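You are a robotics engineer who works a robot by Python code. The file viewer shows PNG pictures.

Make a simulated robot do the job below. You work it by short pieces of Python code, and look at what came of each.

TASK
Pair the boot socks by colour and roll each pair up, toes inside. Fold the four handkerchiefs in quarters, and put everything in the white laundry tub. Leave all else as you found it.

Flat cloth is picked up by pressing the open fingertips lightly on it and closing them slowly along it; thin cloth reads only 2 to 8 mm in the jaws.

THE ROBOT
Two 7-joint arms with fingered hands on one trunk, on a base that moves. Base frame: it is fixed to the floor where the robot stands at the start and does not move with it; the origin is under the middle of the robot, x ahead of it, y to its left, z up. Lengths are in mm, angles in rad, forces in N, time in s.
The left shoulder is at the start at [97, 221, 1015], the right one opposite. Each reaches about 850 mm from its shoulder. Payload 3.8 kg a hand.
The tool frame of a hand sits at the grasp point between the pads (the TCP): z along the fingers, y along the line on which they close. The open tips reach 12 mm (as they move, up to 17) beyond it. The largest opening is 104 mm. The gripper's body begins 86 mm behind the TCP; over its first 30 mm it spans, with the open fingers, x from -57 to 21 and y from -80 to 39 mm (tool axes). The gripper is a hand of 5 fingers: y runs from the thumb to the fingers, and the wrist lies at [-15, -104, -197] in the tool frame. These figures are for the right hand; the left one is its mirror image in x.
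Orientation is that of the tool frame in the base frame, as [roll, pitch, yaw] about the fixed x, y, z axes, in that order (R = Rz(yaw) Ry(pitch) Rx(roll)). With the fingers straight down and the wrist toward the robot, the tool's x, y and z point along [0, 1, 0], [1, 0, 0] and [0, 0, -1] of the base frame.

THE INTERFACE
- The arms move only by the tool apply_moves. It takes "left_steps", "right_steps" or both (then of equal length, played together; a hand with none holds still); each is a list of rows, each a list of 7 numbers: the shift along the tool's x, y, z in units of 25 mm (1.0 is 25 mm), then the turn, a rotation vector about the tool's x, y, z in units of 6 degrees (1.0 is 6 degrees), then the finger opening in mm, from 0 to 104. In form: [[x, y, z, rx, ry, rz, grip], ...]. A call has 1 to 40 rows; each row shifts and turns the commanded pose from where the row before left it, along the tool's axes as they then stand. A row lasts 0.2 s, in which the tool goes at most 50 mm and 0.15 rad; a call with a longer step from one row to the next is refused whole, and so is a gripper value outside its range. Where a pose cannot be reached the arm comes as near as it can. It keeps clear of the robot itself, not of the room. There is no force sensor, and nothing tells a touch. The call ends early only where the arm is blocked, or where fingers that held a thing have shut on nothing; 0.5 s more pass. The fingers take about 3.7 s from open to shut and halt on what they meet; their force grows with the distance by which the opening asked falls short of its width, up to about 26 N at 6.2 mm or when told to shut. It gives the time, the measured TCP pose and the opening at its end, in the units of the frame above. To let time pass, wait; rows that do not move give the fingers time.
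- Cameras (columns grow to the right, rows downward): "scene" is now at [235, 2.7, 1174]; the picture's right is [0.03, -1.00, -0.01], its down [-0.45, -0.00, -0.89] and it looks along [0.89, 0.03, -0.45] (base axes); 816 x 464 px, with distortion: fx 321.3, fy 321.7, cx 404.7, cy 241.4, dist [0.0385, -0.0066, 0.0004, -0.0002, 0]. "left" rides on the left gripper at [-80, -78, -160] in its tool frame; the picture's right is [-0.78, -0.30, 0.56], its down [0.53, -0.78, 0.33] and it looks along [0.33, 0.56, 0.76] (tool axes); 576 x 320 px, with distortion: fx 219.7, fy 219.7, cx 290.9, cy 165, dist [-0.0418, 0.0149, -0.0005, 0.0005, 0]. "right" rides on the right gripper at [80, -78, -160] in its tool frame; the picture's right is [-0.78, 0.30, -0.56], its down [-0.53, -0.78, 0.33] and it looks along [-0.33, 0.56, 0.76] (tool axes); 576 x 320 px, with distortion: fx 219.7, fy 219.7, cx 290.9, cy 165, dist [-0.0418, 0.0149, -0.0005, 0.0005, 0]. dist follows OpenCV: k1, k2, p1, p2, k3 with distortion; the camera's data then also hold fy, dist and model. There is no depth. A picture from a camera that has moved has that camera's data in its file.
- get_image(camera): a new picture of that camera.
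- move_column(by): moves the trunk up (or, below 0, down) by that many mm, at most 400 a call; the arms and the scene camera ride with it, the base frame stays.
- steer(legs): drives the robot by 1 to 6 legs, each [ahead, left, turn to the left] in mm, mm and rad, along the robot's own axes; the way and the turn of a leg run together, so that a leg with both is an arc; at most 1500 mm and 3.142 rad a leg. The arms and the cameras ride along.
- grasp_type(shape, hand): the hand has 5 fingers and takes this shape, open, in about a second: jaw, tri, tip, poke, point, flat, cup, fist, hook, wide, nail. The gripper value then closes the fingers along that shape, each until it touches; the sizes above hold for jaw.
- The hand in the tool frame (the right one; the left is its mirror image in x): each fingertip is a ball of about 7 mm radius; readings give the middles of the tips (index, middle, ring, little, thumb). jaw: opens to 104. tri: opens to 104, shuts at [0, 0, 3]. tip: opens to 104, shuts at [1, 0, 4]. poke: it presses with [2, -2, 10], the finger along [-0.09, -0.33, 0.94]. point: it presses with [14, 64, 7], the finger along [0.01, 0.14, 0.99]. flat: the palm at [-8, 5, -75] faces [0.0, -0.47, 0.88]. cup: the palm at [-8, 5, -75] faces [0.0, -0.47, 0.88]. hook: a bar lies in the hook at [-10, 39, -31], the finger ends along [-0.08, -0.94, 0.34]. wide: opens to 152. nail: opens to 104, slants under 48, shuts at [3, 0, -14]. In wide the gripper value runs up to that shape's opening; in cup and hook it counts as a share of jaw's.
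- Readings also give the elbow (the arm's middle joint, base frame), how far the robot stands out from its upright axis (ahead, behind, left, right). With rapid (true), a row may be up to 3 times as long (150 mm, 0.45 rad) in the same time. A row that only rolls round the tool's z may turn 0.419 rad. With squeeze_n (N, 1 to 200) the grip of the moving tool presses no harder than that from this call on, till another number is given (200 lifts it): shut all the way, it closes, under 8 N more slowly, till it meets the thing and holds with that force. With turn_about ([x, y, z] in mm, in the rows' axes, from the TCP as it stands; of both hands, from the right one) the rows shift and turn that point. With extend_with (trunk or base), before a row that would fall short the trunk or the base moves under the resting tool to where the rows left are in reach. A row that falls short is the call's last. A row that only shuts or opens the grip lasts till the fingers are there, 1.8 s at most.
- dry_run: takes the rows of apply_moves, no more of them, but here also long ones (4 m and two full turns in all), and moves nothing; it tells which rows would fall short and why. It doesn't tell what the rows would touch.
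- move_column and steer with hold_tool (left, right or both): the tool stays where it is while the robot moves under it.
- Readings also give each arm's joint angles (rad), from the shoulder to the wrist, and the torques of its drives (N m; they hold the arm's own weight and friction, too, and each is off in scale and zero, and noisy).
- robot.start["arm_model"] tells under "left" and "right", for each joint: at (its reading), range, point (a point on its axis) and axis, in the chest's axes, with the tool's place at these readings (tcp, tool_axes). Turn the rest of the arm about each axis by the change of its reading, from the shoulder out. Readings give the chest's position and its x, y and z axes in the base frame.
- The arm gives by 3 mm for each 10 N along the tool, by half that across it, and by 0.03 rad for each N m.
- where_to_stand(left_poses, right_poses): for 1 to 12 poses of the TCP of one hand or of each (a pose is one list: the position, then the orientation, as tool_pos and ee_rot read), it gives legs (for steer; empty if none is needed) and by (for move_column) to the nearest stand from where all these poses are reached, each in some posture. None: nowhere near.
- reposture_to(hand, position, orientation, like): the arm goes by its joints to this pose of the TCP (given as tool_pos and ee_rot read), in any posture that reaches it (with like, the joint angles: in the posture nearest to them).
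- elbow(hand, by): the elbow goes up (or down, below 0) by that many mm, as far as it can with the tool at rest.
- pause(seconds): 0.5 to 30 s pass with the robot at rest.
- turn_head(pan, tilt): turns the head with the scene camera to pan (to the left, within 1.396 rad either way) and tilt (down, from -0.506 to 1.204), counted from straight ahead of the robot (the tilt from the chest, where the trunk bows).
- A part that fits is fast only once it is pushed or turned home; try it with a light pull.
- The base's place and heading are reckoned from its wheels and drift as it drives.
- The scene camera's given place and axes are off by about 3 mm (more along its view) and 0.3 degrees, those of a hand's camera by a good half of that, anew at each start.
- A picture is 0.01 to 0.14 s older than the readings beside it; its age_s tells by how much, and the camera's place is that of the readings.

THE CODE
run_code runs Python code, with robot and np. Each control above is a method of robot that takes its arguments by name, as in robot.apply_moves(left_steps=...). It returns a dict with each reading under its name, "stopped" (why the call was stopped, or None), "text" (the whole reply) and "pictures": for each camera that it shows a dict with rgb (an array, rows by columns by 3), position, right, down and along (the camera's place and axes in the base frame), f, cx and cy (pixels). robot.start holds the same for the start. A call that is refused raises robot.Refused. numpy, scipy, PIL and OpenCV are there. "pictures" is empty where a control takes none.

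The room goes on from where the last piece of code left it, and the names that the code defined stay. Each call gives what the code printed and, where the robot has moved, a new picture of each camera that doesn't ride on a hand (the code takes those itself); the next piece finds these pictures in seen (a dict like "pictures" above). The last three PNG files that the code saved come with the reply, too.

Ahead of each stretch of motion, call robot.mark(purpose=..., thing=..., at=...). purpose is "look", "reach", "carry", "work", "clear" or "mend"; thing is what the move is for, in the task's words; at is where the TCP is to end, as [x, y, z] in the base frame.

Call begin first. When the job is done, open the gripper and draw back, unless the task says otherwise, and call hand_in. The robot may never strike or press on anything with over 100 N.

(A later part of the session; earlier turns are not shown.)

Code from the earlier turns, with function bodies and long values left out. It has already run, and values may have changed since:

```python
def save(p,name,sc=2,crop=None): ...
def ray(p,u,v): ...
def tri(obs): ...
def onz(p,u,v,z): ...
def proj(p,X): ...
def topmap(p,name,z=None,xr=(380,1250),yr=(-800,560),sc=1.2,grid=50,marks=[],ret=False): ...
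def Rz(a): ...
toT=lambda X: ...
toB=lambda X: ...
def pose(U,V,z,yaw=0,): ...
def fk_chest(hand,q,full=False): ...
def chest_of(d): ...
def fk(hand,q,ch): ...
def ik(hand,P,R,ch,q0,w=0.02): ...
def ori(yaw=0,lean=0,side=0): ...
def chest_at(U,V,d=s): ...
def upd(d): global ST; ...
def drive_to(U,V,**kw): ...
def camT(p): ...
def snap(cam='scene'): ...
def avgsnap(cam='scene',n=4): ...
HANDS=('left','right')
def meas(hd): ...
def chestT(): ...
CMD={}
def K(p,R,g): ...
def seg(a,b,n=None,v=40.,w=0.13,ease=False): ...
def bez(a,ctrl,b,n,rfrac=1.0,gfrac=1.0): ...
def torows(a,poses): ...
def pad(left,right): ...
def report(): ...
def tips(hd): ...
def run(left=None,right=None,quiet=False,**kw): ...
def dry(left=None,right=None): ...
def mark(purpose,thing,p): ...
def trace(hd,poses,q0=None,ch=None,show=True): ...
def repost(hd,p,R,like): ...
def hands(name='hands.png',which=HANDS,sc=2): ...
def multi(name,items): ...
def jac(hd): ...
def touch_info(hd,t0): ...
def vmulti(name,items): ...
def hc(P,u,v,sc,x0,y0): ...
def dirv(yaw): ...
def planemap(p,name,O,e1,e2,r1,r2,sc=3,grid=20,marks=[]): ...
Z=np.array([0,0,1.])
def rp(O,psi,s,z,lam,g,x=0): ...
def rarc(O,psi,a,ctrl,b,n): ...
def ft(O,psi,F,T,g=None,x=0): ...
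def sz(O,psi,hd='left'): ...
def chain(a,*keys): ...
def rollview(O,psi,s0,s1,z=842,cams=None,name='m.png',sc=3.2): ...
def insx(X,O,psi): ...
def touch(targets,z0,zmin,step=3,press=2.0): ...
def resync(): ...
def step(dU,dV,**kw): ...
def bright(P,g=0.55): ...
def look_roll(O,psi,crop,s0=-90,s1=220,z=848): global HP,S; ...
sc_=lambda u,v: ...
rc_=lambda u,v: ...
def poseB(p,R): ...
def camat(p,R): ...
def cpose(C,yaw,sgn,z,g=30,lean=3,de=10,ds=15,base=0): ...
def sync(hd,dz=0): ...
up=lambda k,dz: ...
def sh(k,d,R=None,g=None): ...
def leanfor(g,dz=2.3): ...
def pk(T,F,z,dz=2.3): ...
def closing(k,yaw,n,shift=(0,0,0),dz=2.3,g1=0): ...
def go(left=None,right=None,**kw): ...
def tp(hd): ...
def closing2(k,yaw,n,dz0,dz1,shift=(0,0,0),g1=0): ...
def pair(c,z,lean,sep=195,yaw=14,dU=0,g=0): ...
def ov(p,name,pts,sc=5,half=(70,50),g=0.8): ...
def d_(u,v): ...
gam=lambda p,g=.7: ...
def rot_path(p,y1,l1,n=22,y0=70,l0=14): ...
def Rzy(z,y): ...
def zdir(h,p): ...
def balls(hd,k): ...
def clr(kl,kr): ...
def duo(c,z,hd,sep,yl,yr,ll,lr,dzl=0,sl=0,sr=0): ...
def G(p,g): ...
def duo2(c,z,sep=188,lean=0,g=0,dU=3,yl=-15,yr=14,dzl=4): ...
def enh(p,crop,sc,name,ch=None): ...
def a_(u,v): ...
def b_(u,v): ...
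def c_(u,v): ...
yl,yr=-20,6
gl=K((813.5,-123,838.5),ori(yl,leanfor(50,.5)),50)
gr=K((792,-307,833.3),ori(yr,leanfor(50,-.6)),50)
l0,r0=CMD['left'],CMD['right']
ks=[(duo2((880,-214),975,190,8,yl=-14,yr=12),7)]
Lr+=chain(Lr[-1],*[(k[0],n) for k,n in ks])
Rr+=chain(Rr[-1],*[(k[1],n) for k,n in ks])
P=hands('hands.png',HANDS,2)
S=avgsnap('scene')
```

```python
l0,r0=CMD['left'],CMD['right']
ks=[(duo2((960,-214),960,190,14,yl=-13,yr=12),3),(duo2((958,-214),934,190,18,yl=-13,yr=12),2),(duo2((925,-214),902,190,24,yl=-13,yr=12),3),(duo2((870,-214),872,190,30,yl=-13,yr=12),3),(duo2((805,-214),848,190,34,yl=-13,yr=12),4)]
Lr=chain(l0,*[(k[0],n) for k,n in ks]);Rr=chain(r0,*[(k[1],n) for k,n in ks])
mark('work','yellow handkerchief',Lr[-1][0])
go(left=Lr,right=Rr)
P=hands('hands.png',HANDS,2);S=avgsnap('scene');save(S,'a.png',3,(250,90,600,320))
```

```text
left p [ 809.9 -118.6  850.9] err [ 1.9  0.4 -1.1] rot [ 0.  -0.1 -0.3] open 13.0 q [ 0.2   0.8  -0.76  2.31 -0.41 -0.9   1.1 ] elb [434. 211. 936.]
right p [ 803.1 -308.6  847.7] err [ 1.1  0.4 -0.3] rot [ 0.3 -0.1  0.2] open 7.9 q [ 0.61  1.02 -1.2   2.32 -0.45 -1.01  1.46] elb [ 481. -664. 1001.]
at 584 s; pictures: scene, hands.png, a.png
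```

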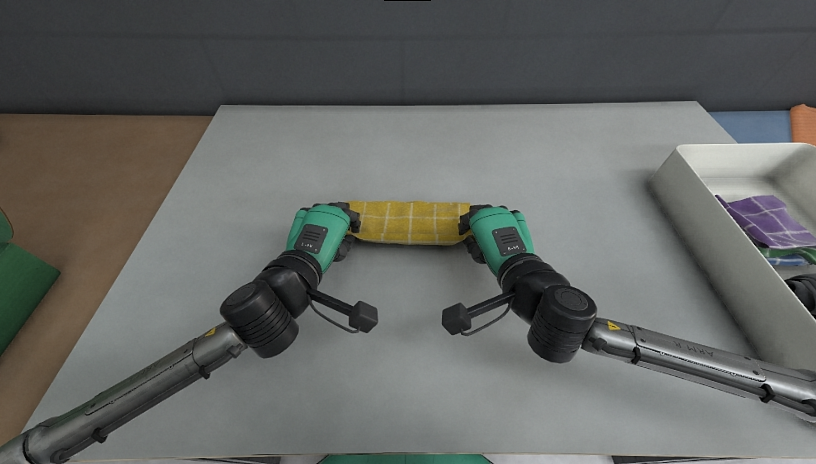

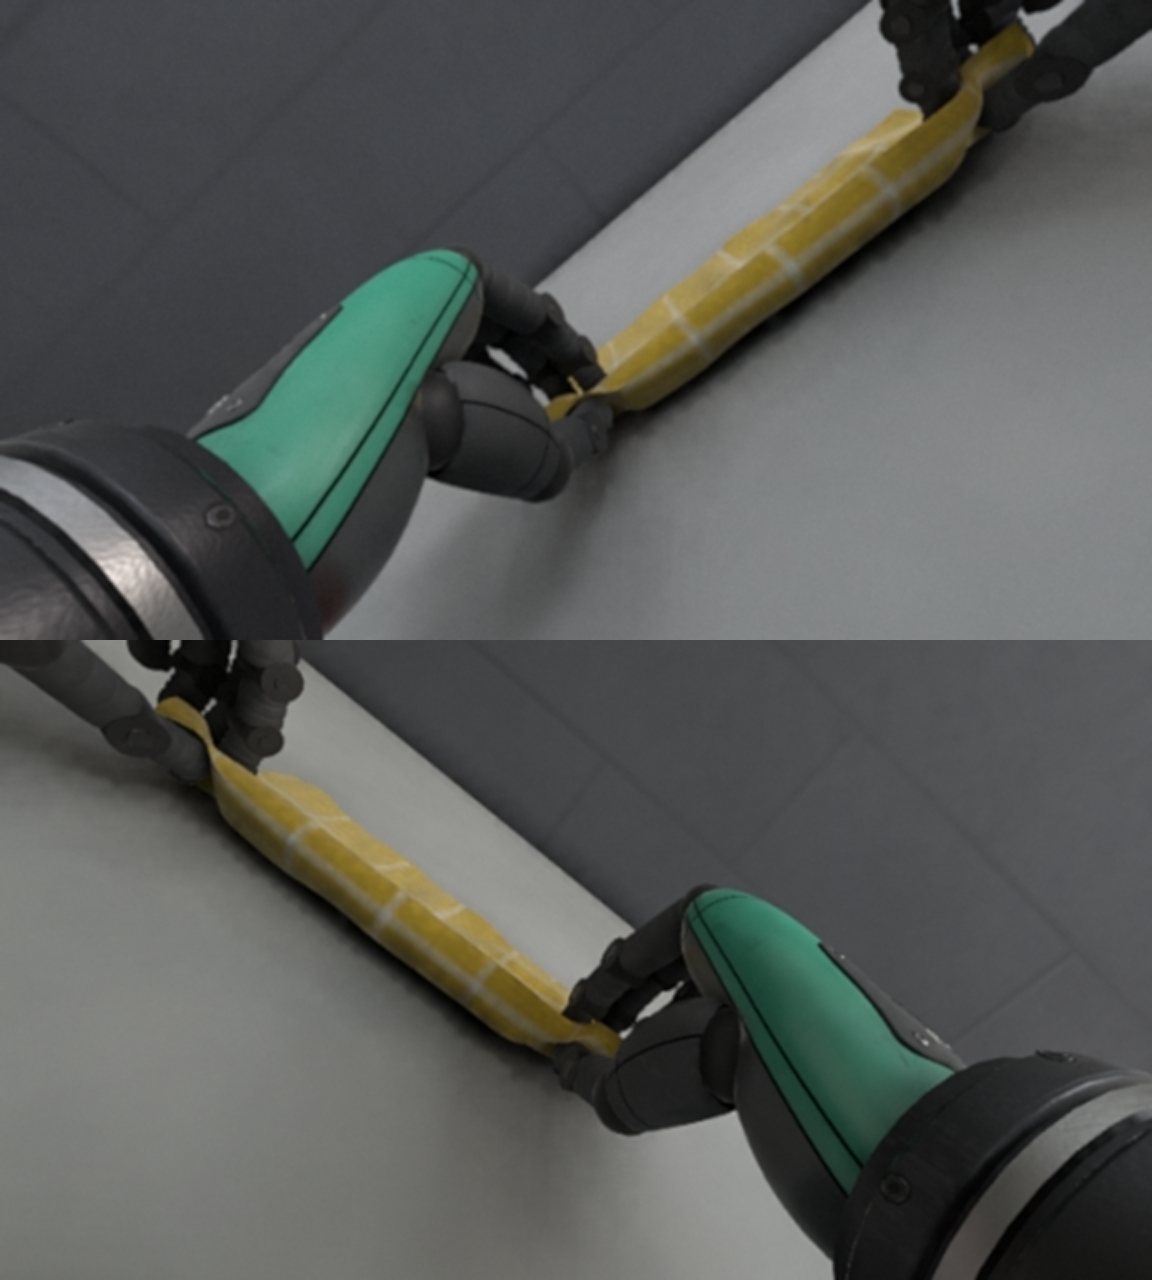

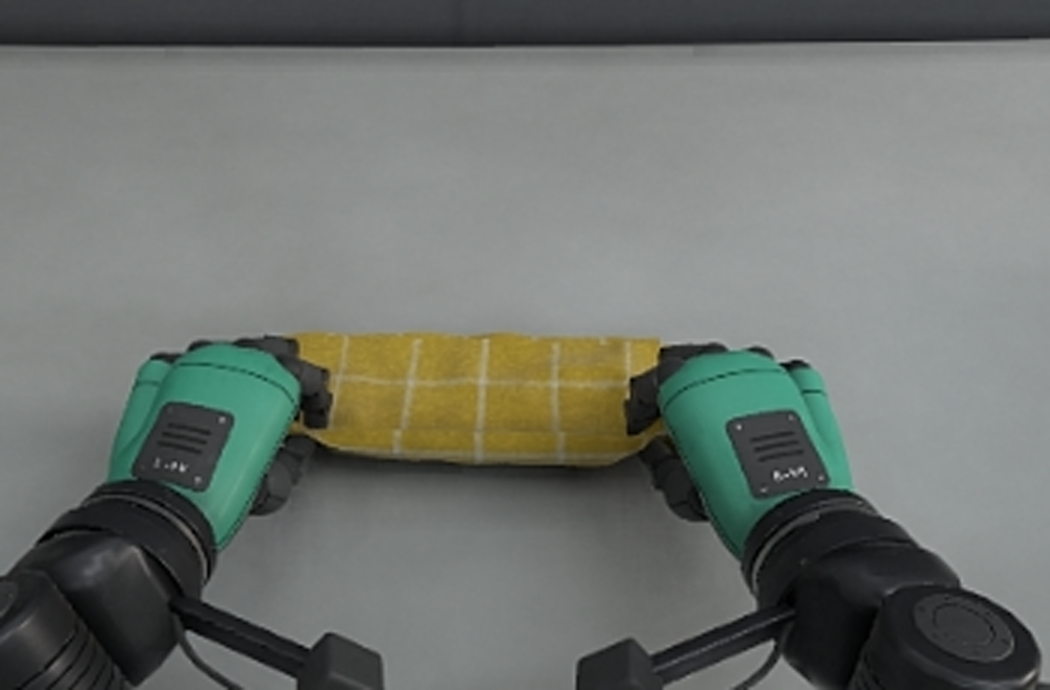

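```python
l0,r0=CMD['left'],CMD['right']
ks=[(duo2((797,-214),845,192,8,32,yl=-14,yr=13),6),(duo2((772,-214),845,196,-4,32,yl=-15,yr=14),3),(duo2((778,-214),890,204,-2,36,yl=-18,yr=18),3)]
Lr=chain(l0,*[(k[0],n) for k,n in ks]);Rr=chain(r0,*[(k[1],n) for k,n in ks])
Le=K((830,15,960),ori(-40,4),60);Re=K((838,-226,905),ori(90,0),50)
Lr+=bez(Lr[-1],[(800,-40,945)],Le,10,rfrac=.7);Rr+=bez(Rr[-1],[(800,-300,925)],Re,10)
mark('clear','yellow handkerchief',Re[0])
go(left=Lr,right=Rr)
P=hands('hands.png',HANDS,2);S=avgsnap('scene');save(S,'a.png',3,(250,90,600,320))
topmap(P['right'],'b.png',832,(740,950),(-370,-60),3.2,20)
```

```text
left p [832.4  16.  958.1] err [ 2.4  1.  -1.9] rot [-0.1 -0.2 -0.1] open 58.3 q [ 0.59  1.06 -0.29  2.08  1.29 -1.25 -0.06] elb [ 489.  265. 1029.]
right p [ 839.  -226.   904.9] err [ 1.  -0.  -0.1] rot [ 0.1 -0.4  0.2] open 48.2 q [ 1.22  0.57 -1.07  1.62  1.57 -1.28 -0.7 ] elb [ 629. -565. 1042.]
at 589 s; pictures: scene, hands.png, a.png, b.png
```

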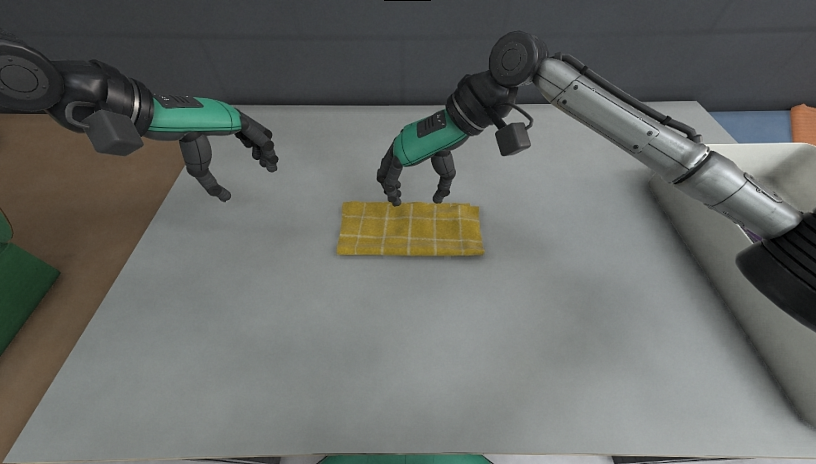

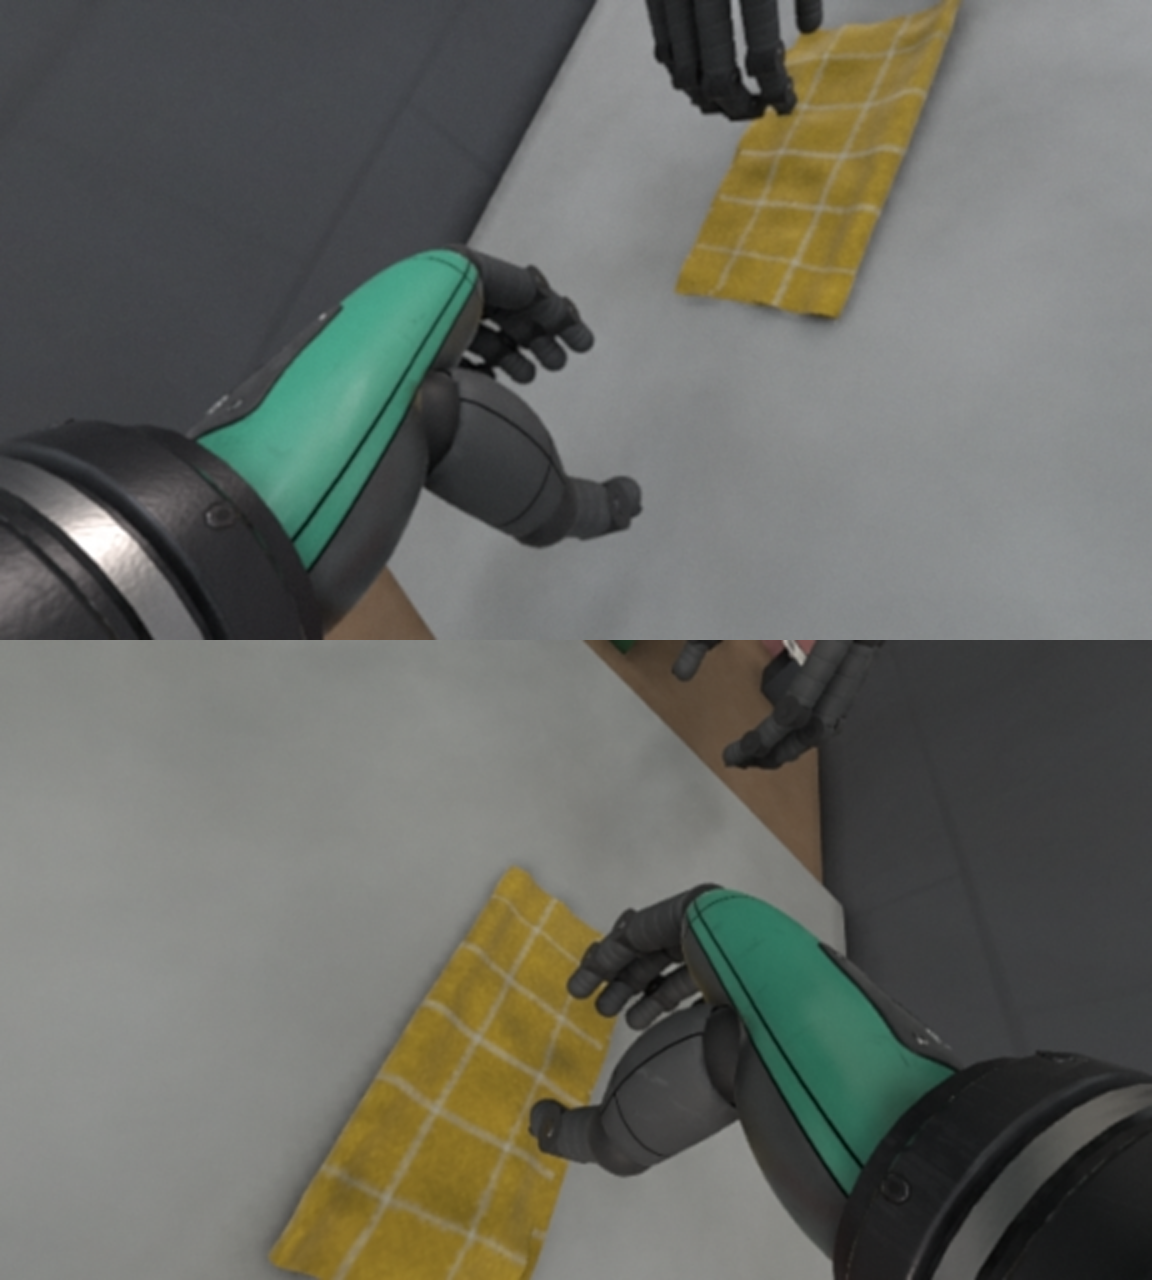

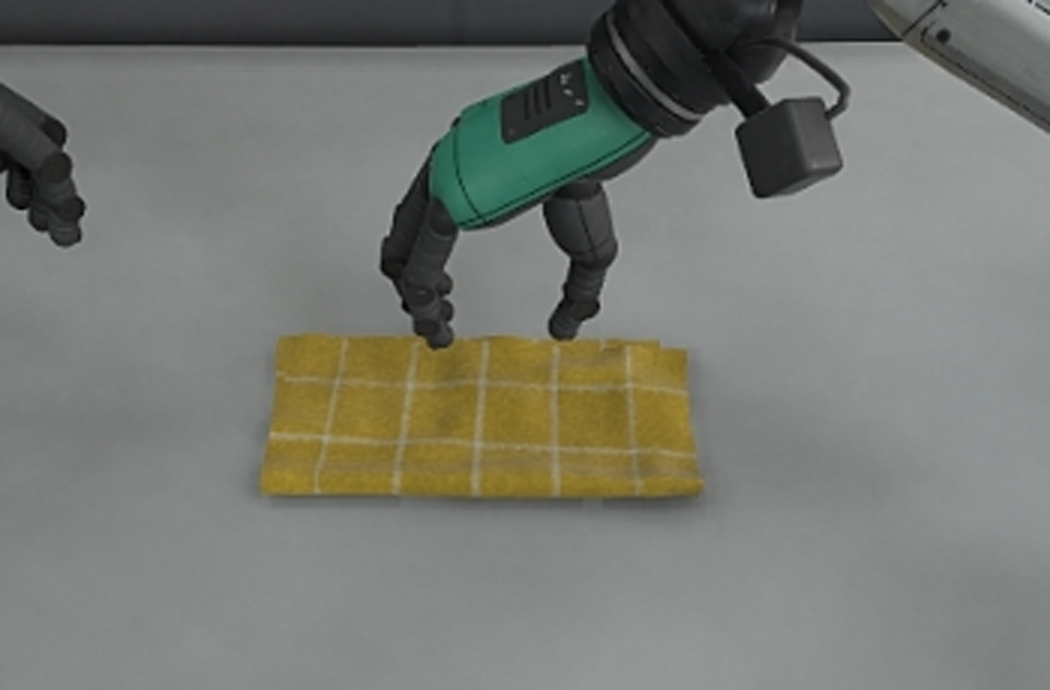

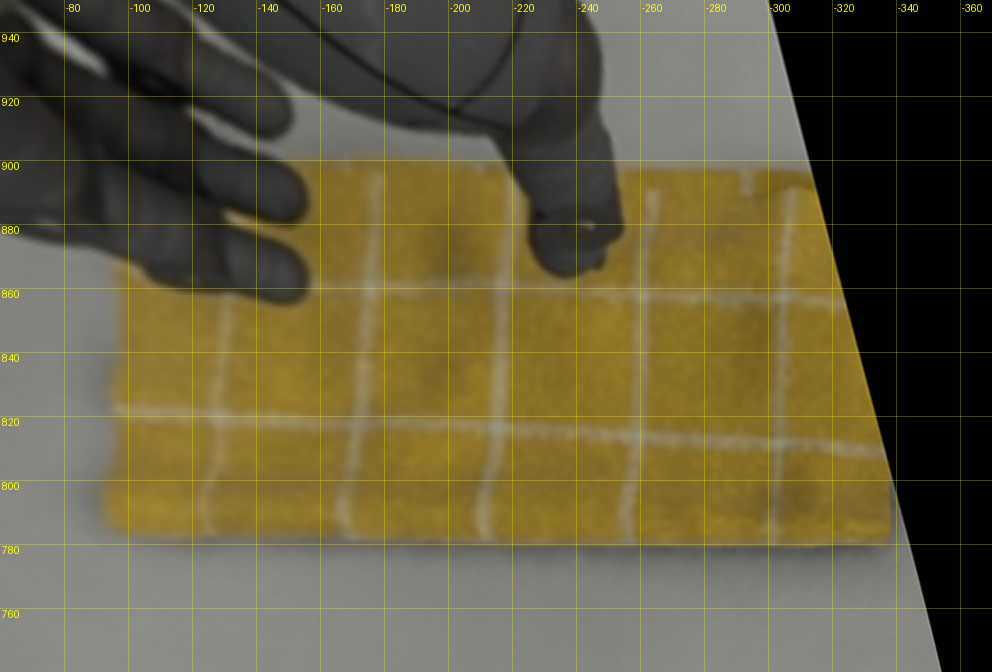

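```python
r0=CMD['right']
gr=K((834,-216,833.8),ori(88,leanfor(50,-.3)),50)
Rr=bez(r0,[(834,-217,880)],up(gr,13),3)+seg(up(gr,13),gr,2)+closing2(gr,88,6,-.3,.1,g1=24)
mark('work','yellow handkerchief',gr[0])
go(right=Rr)
P={a:avgsnap(a,3) for a in HANDS};S=avgsnap('scene')
T=tips('right');print(tp('right'))
print(ov(S,'a.png',T,7,(80,50)),ov(P['right'],'b.png',T,6,(90,70)))
```

```text
left p [832.   16.2 958.1] err [ 2.   1.2 -1.9] rot [-0.1 -0.2 -0.1] open 58.3 q [ 0.59  1.06 -0.29  2.08  1.29 -1.25 -0.05] elb [ 489.  265. 1029.]
right p [ 835.7 -214.3  836.1] err [1.7 1.7 2.3] rot [ 0.2 -0.4  0.3] open 22.0 q [ 1.11  0.55 -1.12  1.58  1.48 -1.16 -0.73] elb [ 619. -558. 1014.]
[[830.1, -200.5, 832.6], [847.1, -199.0, 833.2], [834.1, -225.7, 834.7]]
(np.int64(322), np.int64(172)) (np.int64(211), np.int64(132))
at 593 s; pictures: scene, a.png, b.png
```

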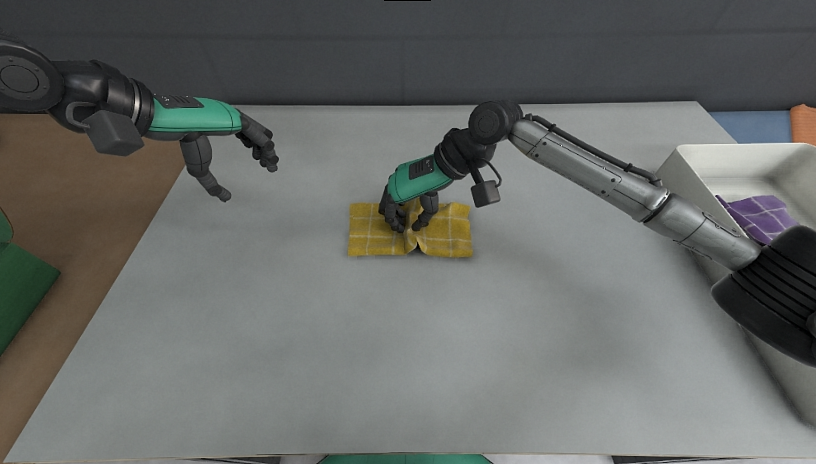

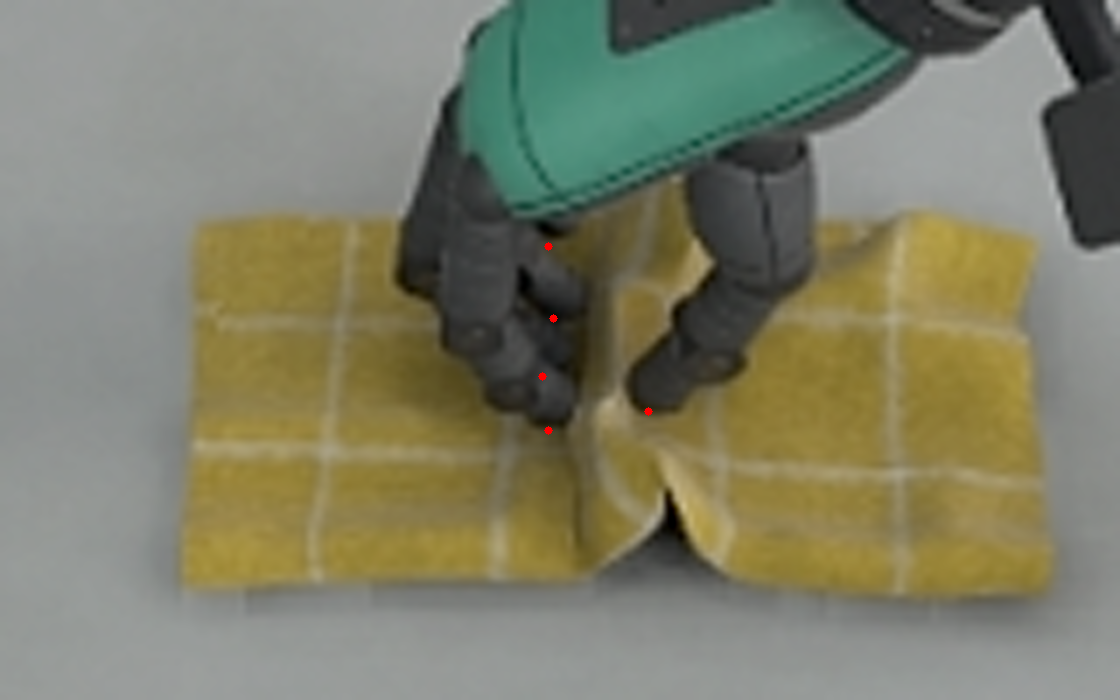

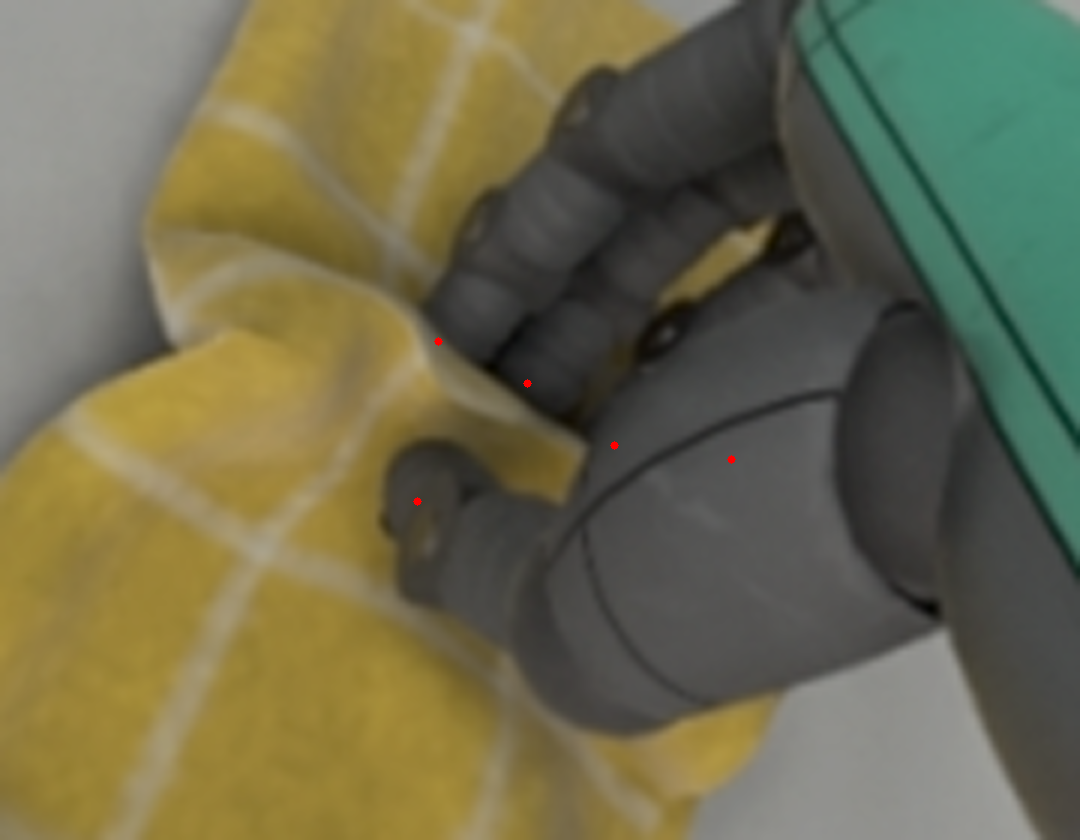

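```python
k=CMD['right']
rows=closing2(k,88,6,0.3,0.6,g1=0);rows+=[rows[-1]]*2
a=rows[-1]
rows+=chain(a,(K((834,-216,850),ori(88,0),0),2),(K((840,-220,990),ori(88,0),0),6))
mark('work','yellow handkerchief',rows[-1][0])
go(right=rows)
P={a:avgsnap(a,3) for a in HANDS};S=avgsnap('scene')
T=tips('right')-Z*40
print(ov(S,'a.png',T,6,(80,70)),ov(P['right'],'b.png',T,4,(140,110)))
```

```text
left p [832.5  16.1 957.8] err [ 2.5  1.1 -2.2] rot [-0.1 -0.2 -0.1] open 58.3 q [ 0.59  1.06 -0.29  2.08  1.29 -1.25 -0.05] elb [ 489.  265. 1029.]
right p [ 840.5 -219.1  989.9] err [ 0.5  0.9 -0.1] rot [ 0.2 -0.1  0.1] open 5.0 q [ 1.35  0.53 -1.    1.62  1.61 -1.4  -0.56] elb [ 645. -556. 1074.]
(np.int64(328), np.int64(101)) (np.int64(137), np.int64(103))
at 596 s; pictures: scene, a.png, b.png
```

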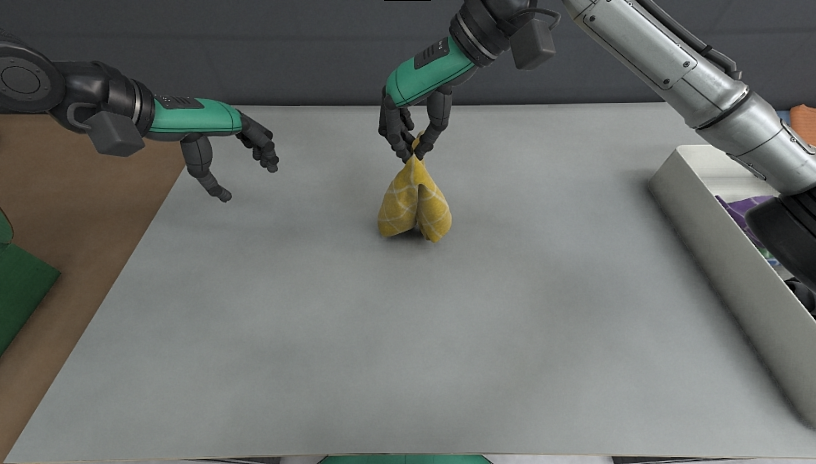

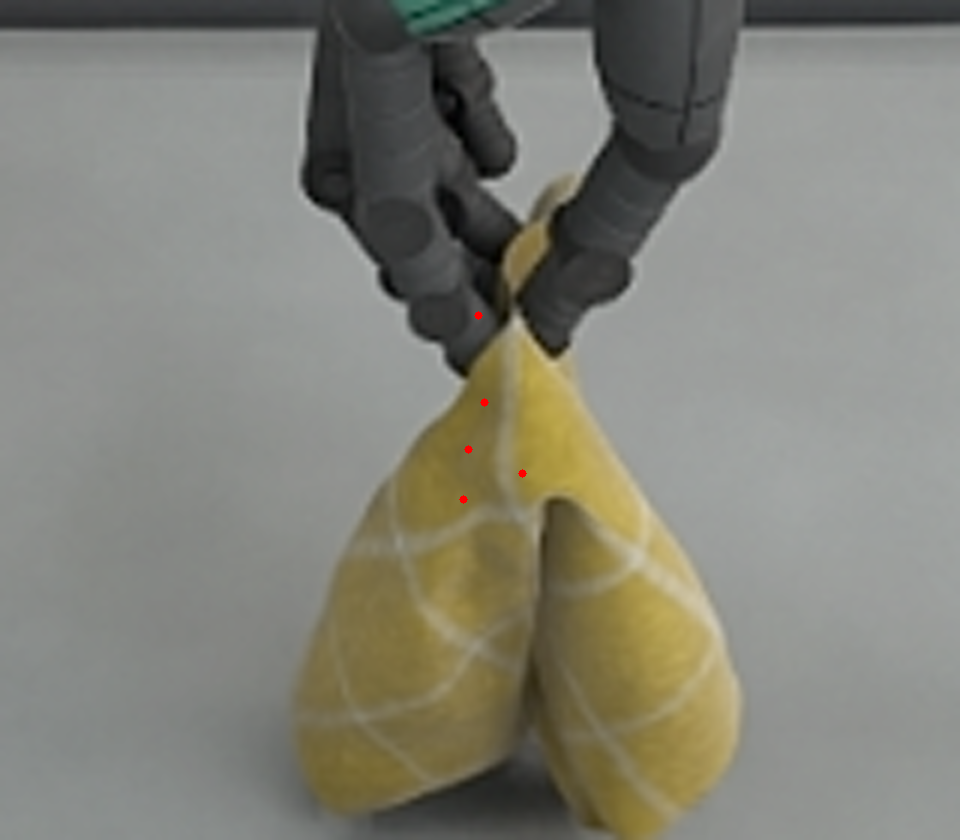

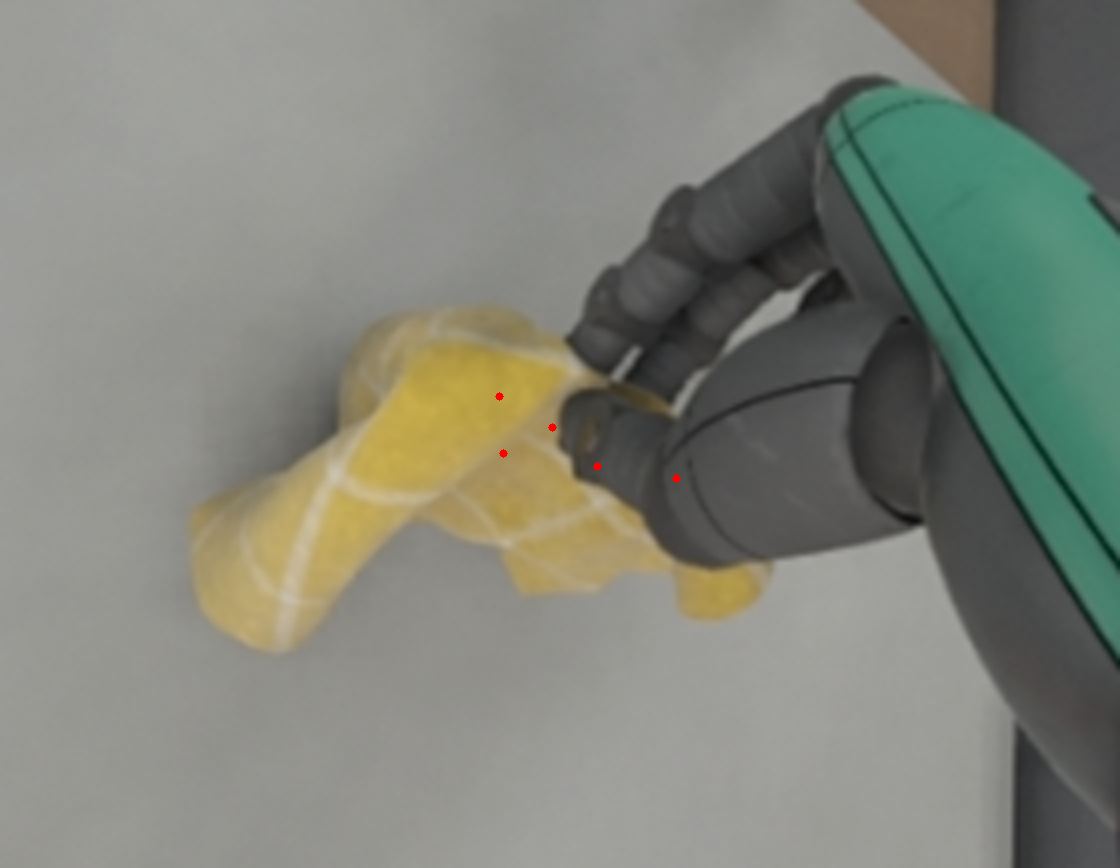

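```python
a=CMD['right']
b=K((780,-220,1085),ori(88,0),0)
mark('mend','yellow handkerchief',b[0])
go(right=bez(a,[(835,-220,1060)],b,5))
upd(robot.pause(seconds=.7))
P=hands('hands.png',HANDS,2);S=avgsnap('scene');save(S,'a.png',4,(320,30,520,290))
```

```text
left p [832.2  16.1 958.1] err [ 2.2  1.1 -1.9] rot [-0.1 -0.2 -0.1] open 58.3 q [ 0.59  1.06 -0.29  2.08  1.29 -1.25 -0.05] elb [ 489.  265. 1029.]
right p [ 779.8 -219.7 1084.3] err [-0.2  0.3 -0.7] rot [ 0.3 -0.3 -0. ] open 5.0 q [ 1.48  0.58 -0.92  1.82  1.72 -1.51 -0.33] elb [ 648. -569. 1111.]
at 599 s; pictures: scene, hands.png, a.png
```

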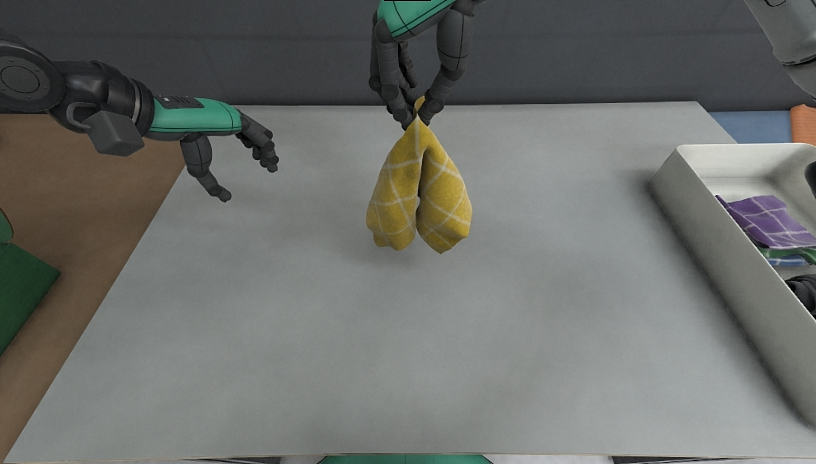

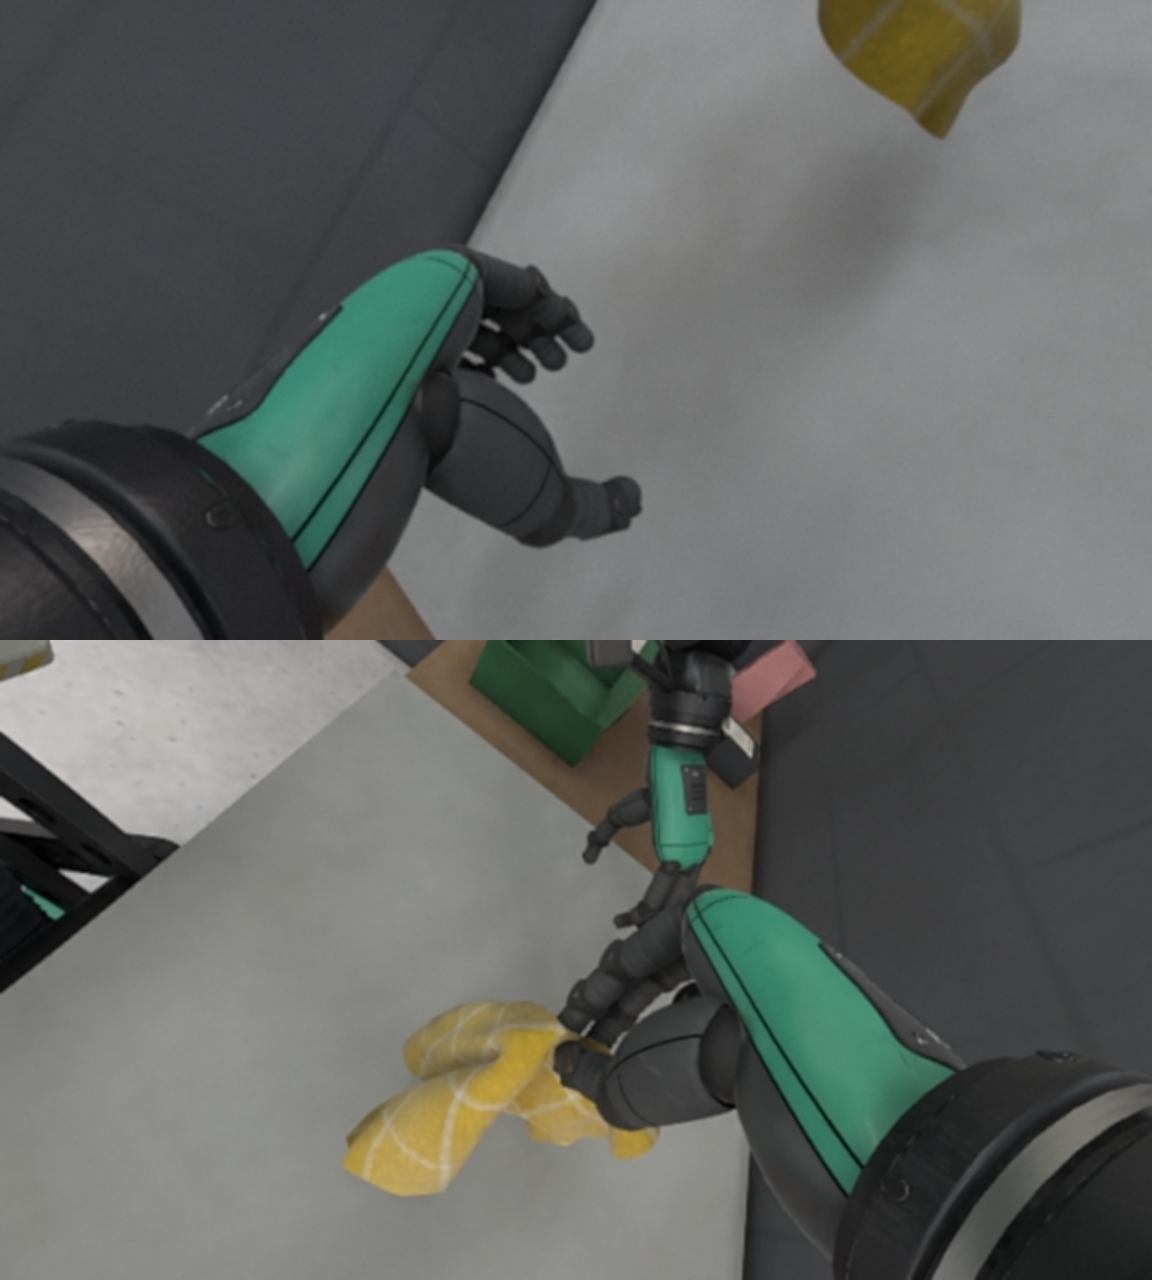

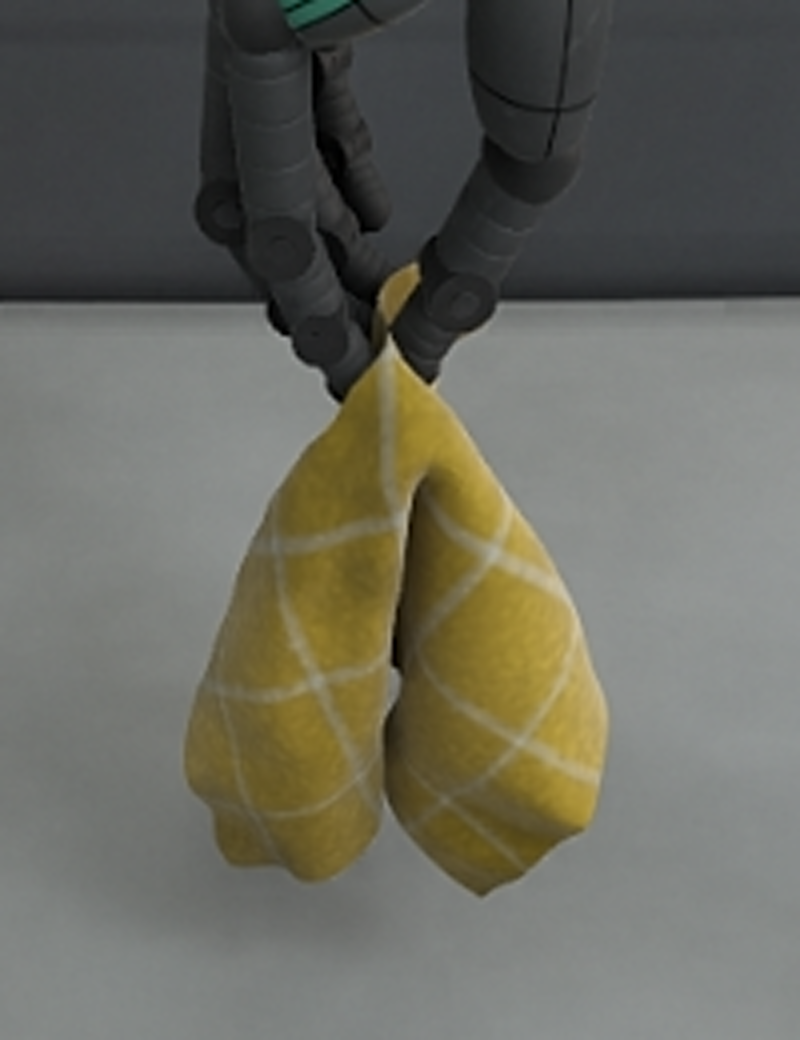

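```python
def a_(u,v):return (S,320+u/4-.5,30+v/4-.5)
def b_(u,v):return (P['right'],u/2-.5,(v-640)/2-.5)
def c_(u,v):return (P['left'],u/2-.5,v/2-.5)
for n,o in dict(Rt=[a_(482,897),b_(343,1163)],Lt=[a_(232,866),c_(942,138)],Lt2=[a_(312,882),b_(403,1052)],xr=[a_(445,800),b_(387,1139)],xr2=[a_(520,743),b_(445,1167)]).items():
    X,r=tri(o);print(n,X.round(1),r)
enh(avgsnap('scene',8),(355,180,485,265),9,'a.png');enh(avgsnap('right',8),(160,170,340,290),6,'b.png');enh(avgsnap('left',8),(400,0,520,80),8,'c.png')
```

```text
Rt [ 743.4 -271.7  889.3] [12.3, 12.3]
Lt [ 753.9 -170.   902.3] [0.9, 0.9]
Lt2 [ 738.9 -201.4  909.3] [3.2, 3.2]
xr [ 755.4 -254.1  930.5] [10.4, 10.4]
xr2 [ 793.9 -270.1  924.4] [4.5, 4.5]
at 600 s; pictures: a.png, b.png, c.png
```

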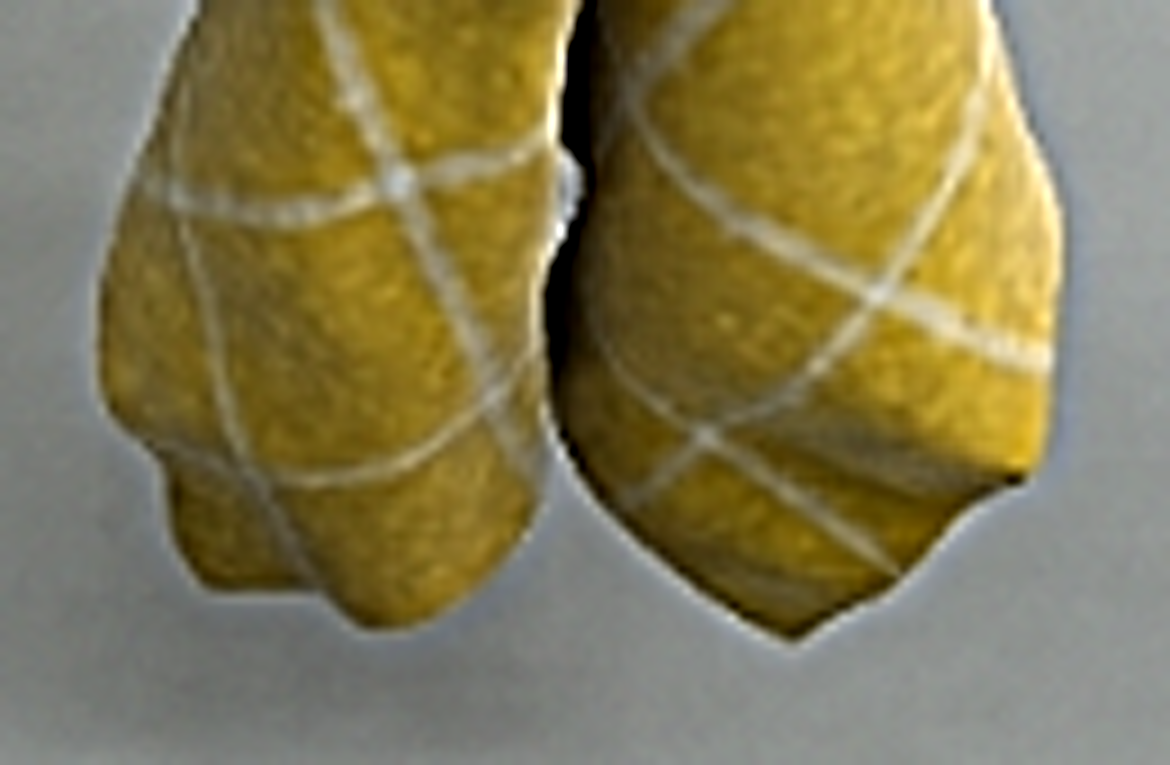

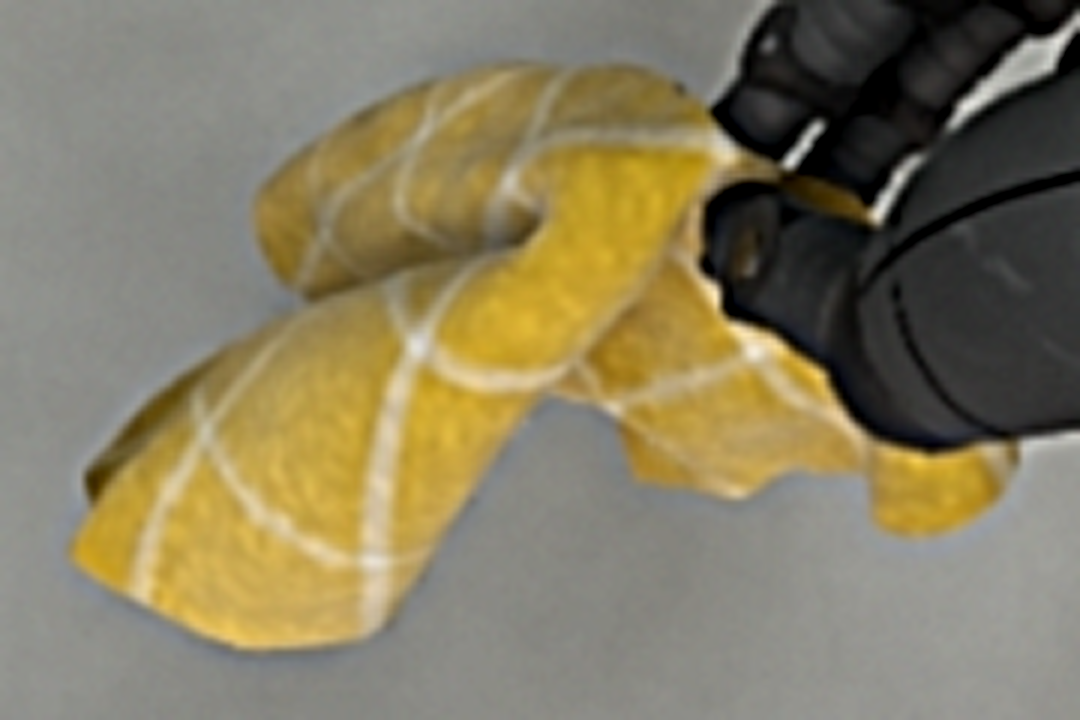

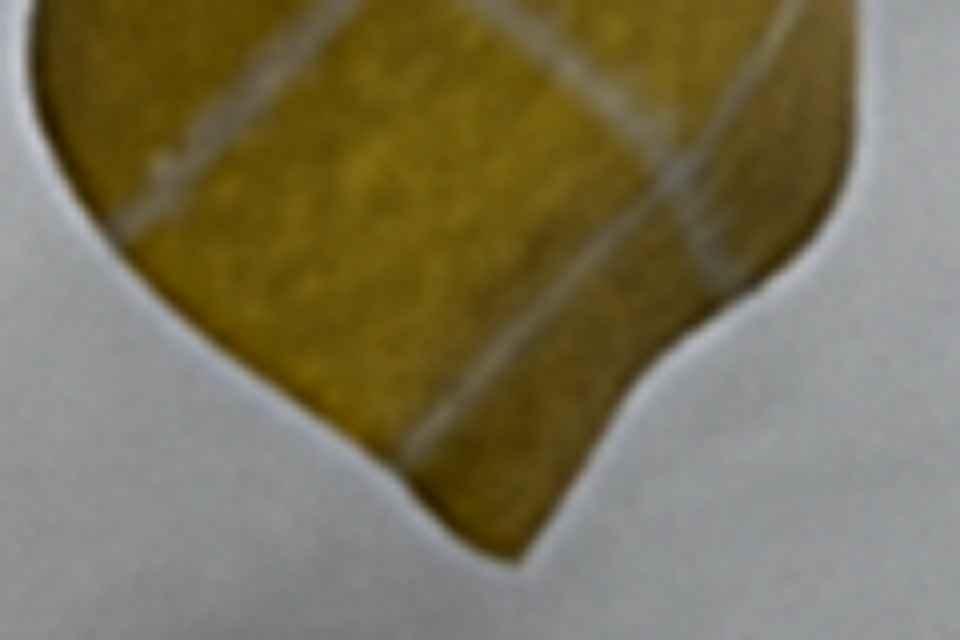

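```python
a=CMD['right'];R=ori(88,0)
rows=chain(a,(K((735,-220,1030),R,0),3),(K((785,-220,1000),R,0),3),(K((850,-220,962),R,0),3),(K((910,-220,908),R,0),3),(K((950,-220,858),R,0),3))
mark('mend','yellow handkerchief',rows[-1][0])
go(right=rows)
P=hands('hands.png',HANDS,2);S=avgsnap('scene');save(S,'a.png',4,(300,110,540,300))
```

```text
left p [832.4  15.9 958.1] err [ 2.4  0.9 -1.9] rot [-0.1 -0.2 -0.1] open 58.3 q [ 0.59  1.06 -0.29  2.08  1.29 -1.25 -0.05] elb [ 489.  265. 1029.]
right p [ 951.6 -219.3  858.3] err [1.6 0.7 0.3] rot [ 0.1 -0.1  0.3] open 5.0 q [ 1.32  0.23 -1.08  0.88  1.59 -1.28 -1.08] elb [ 668. -471. 1055.]
at 603 s; pictures: scene, hands.png, a.png
```

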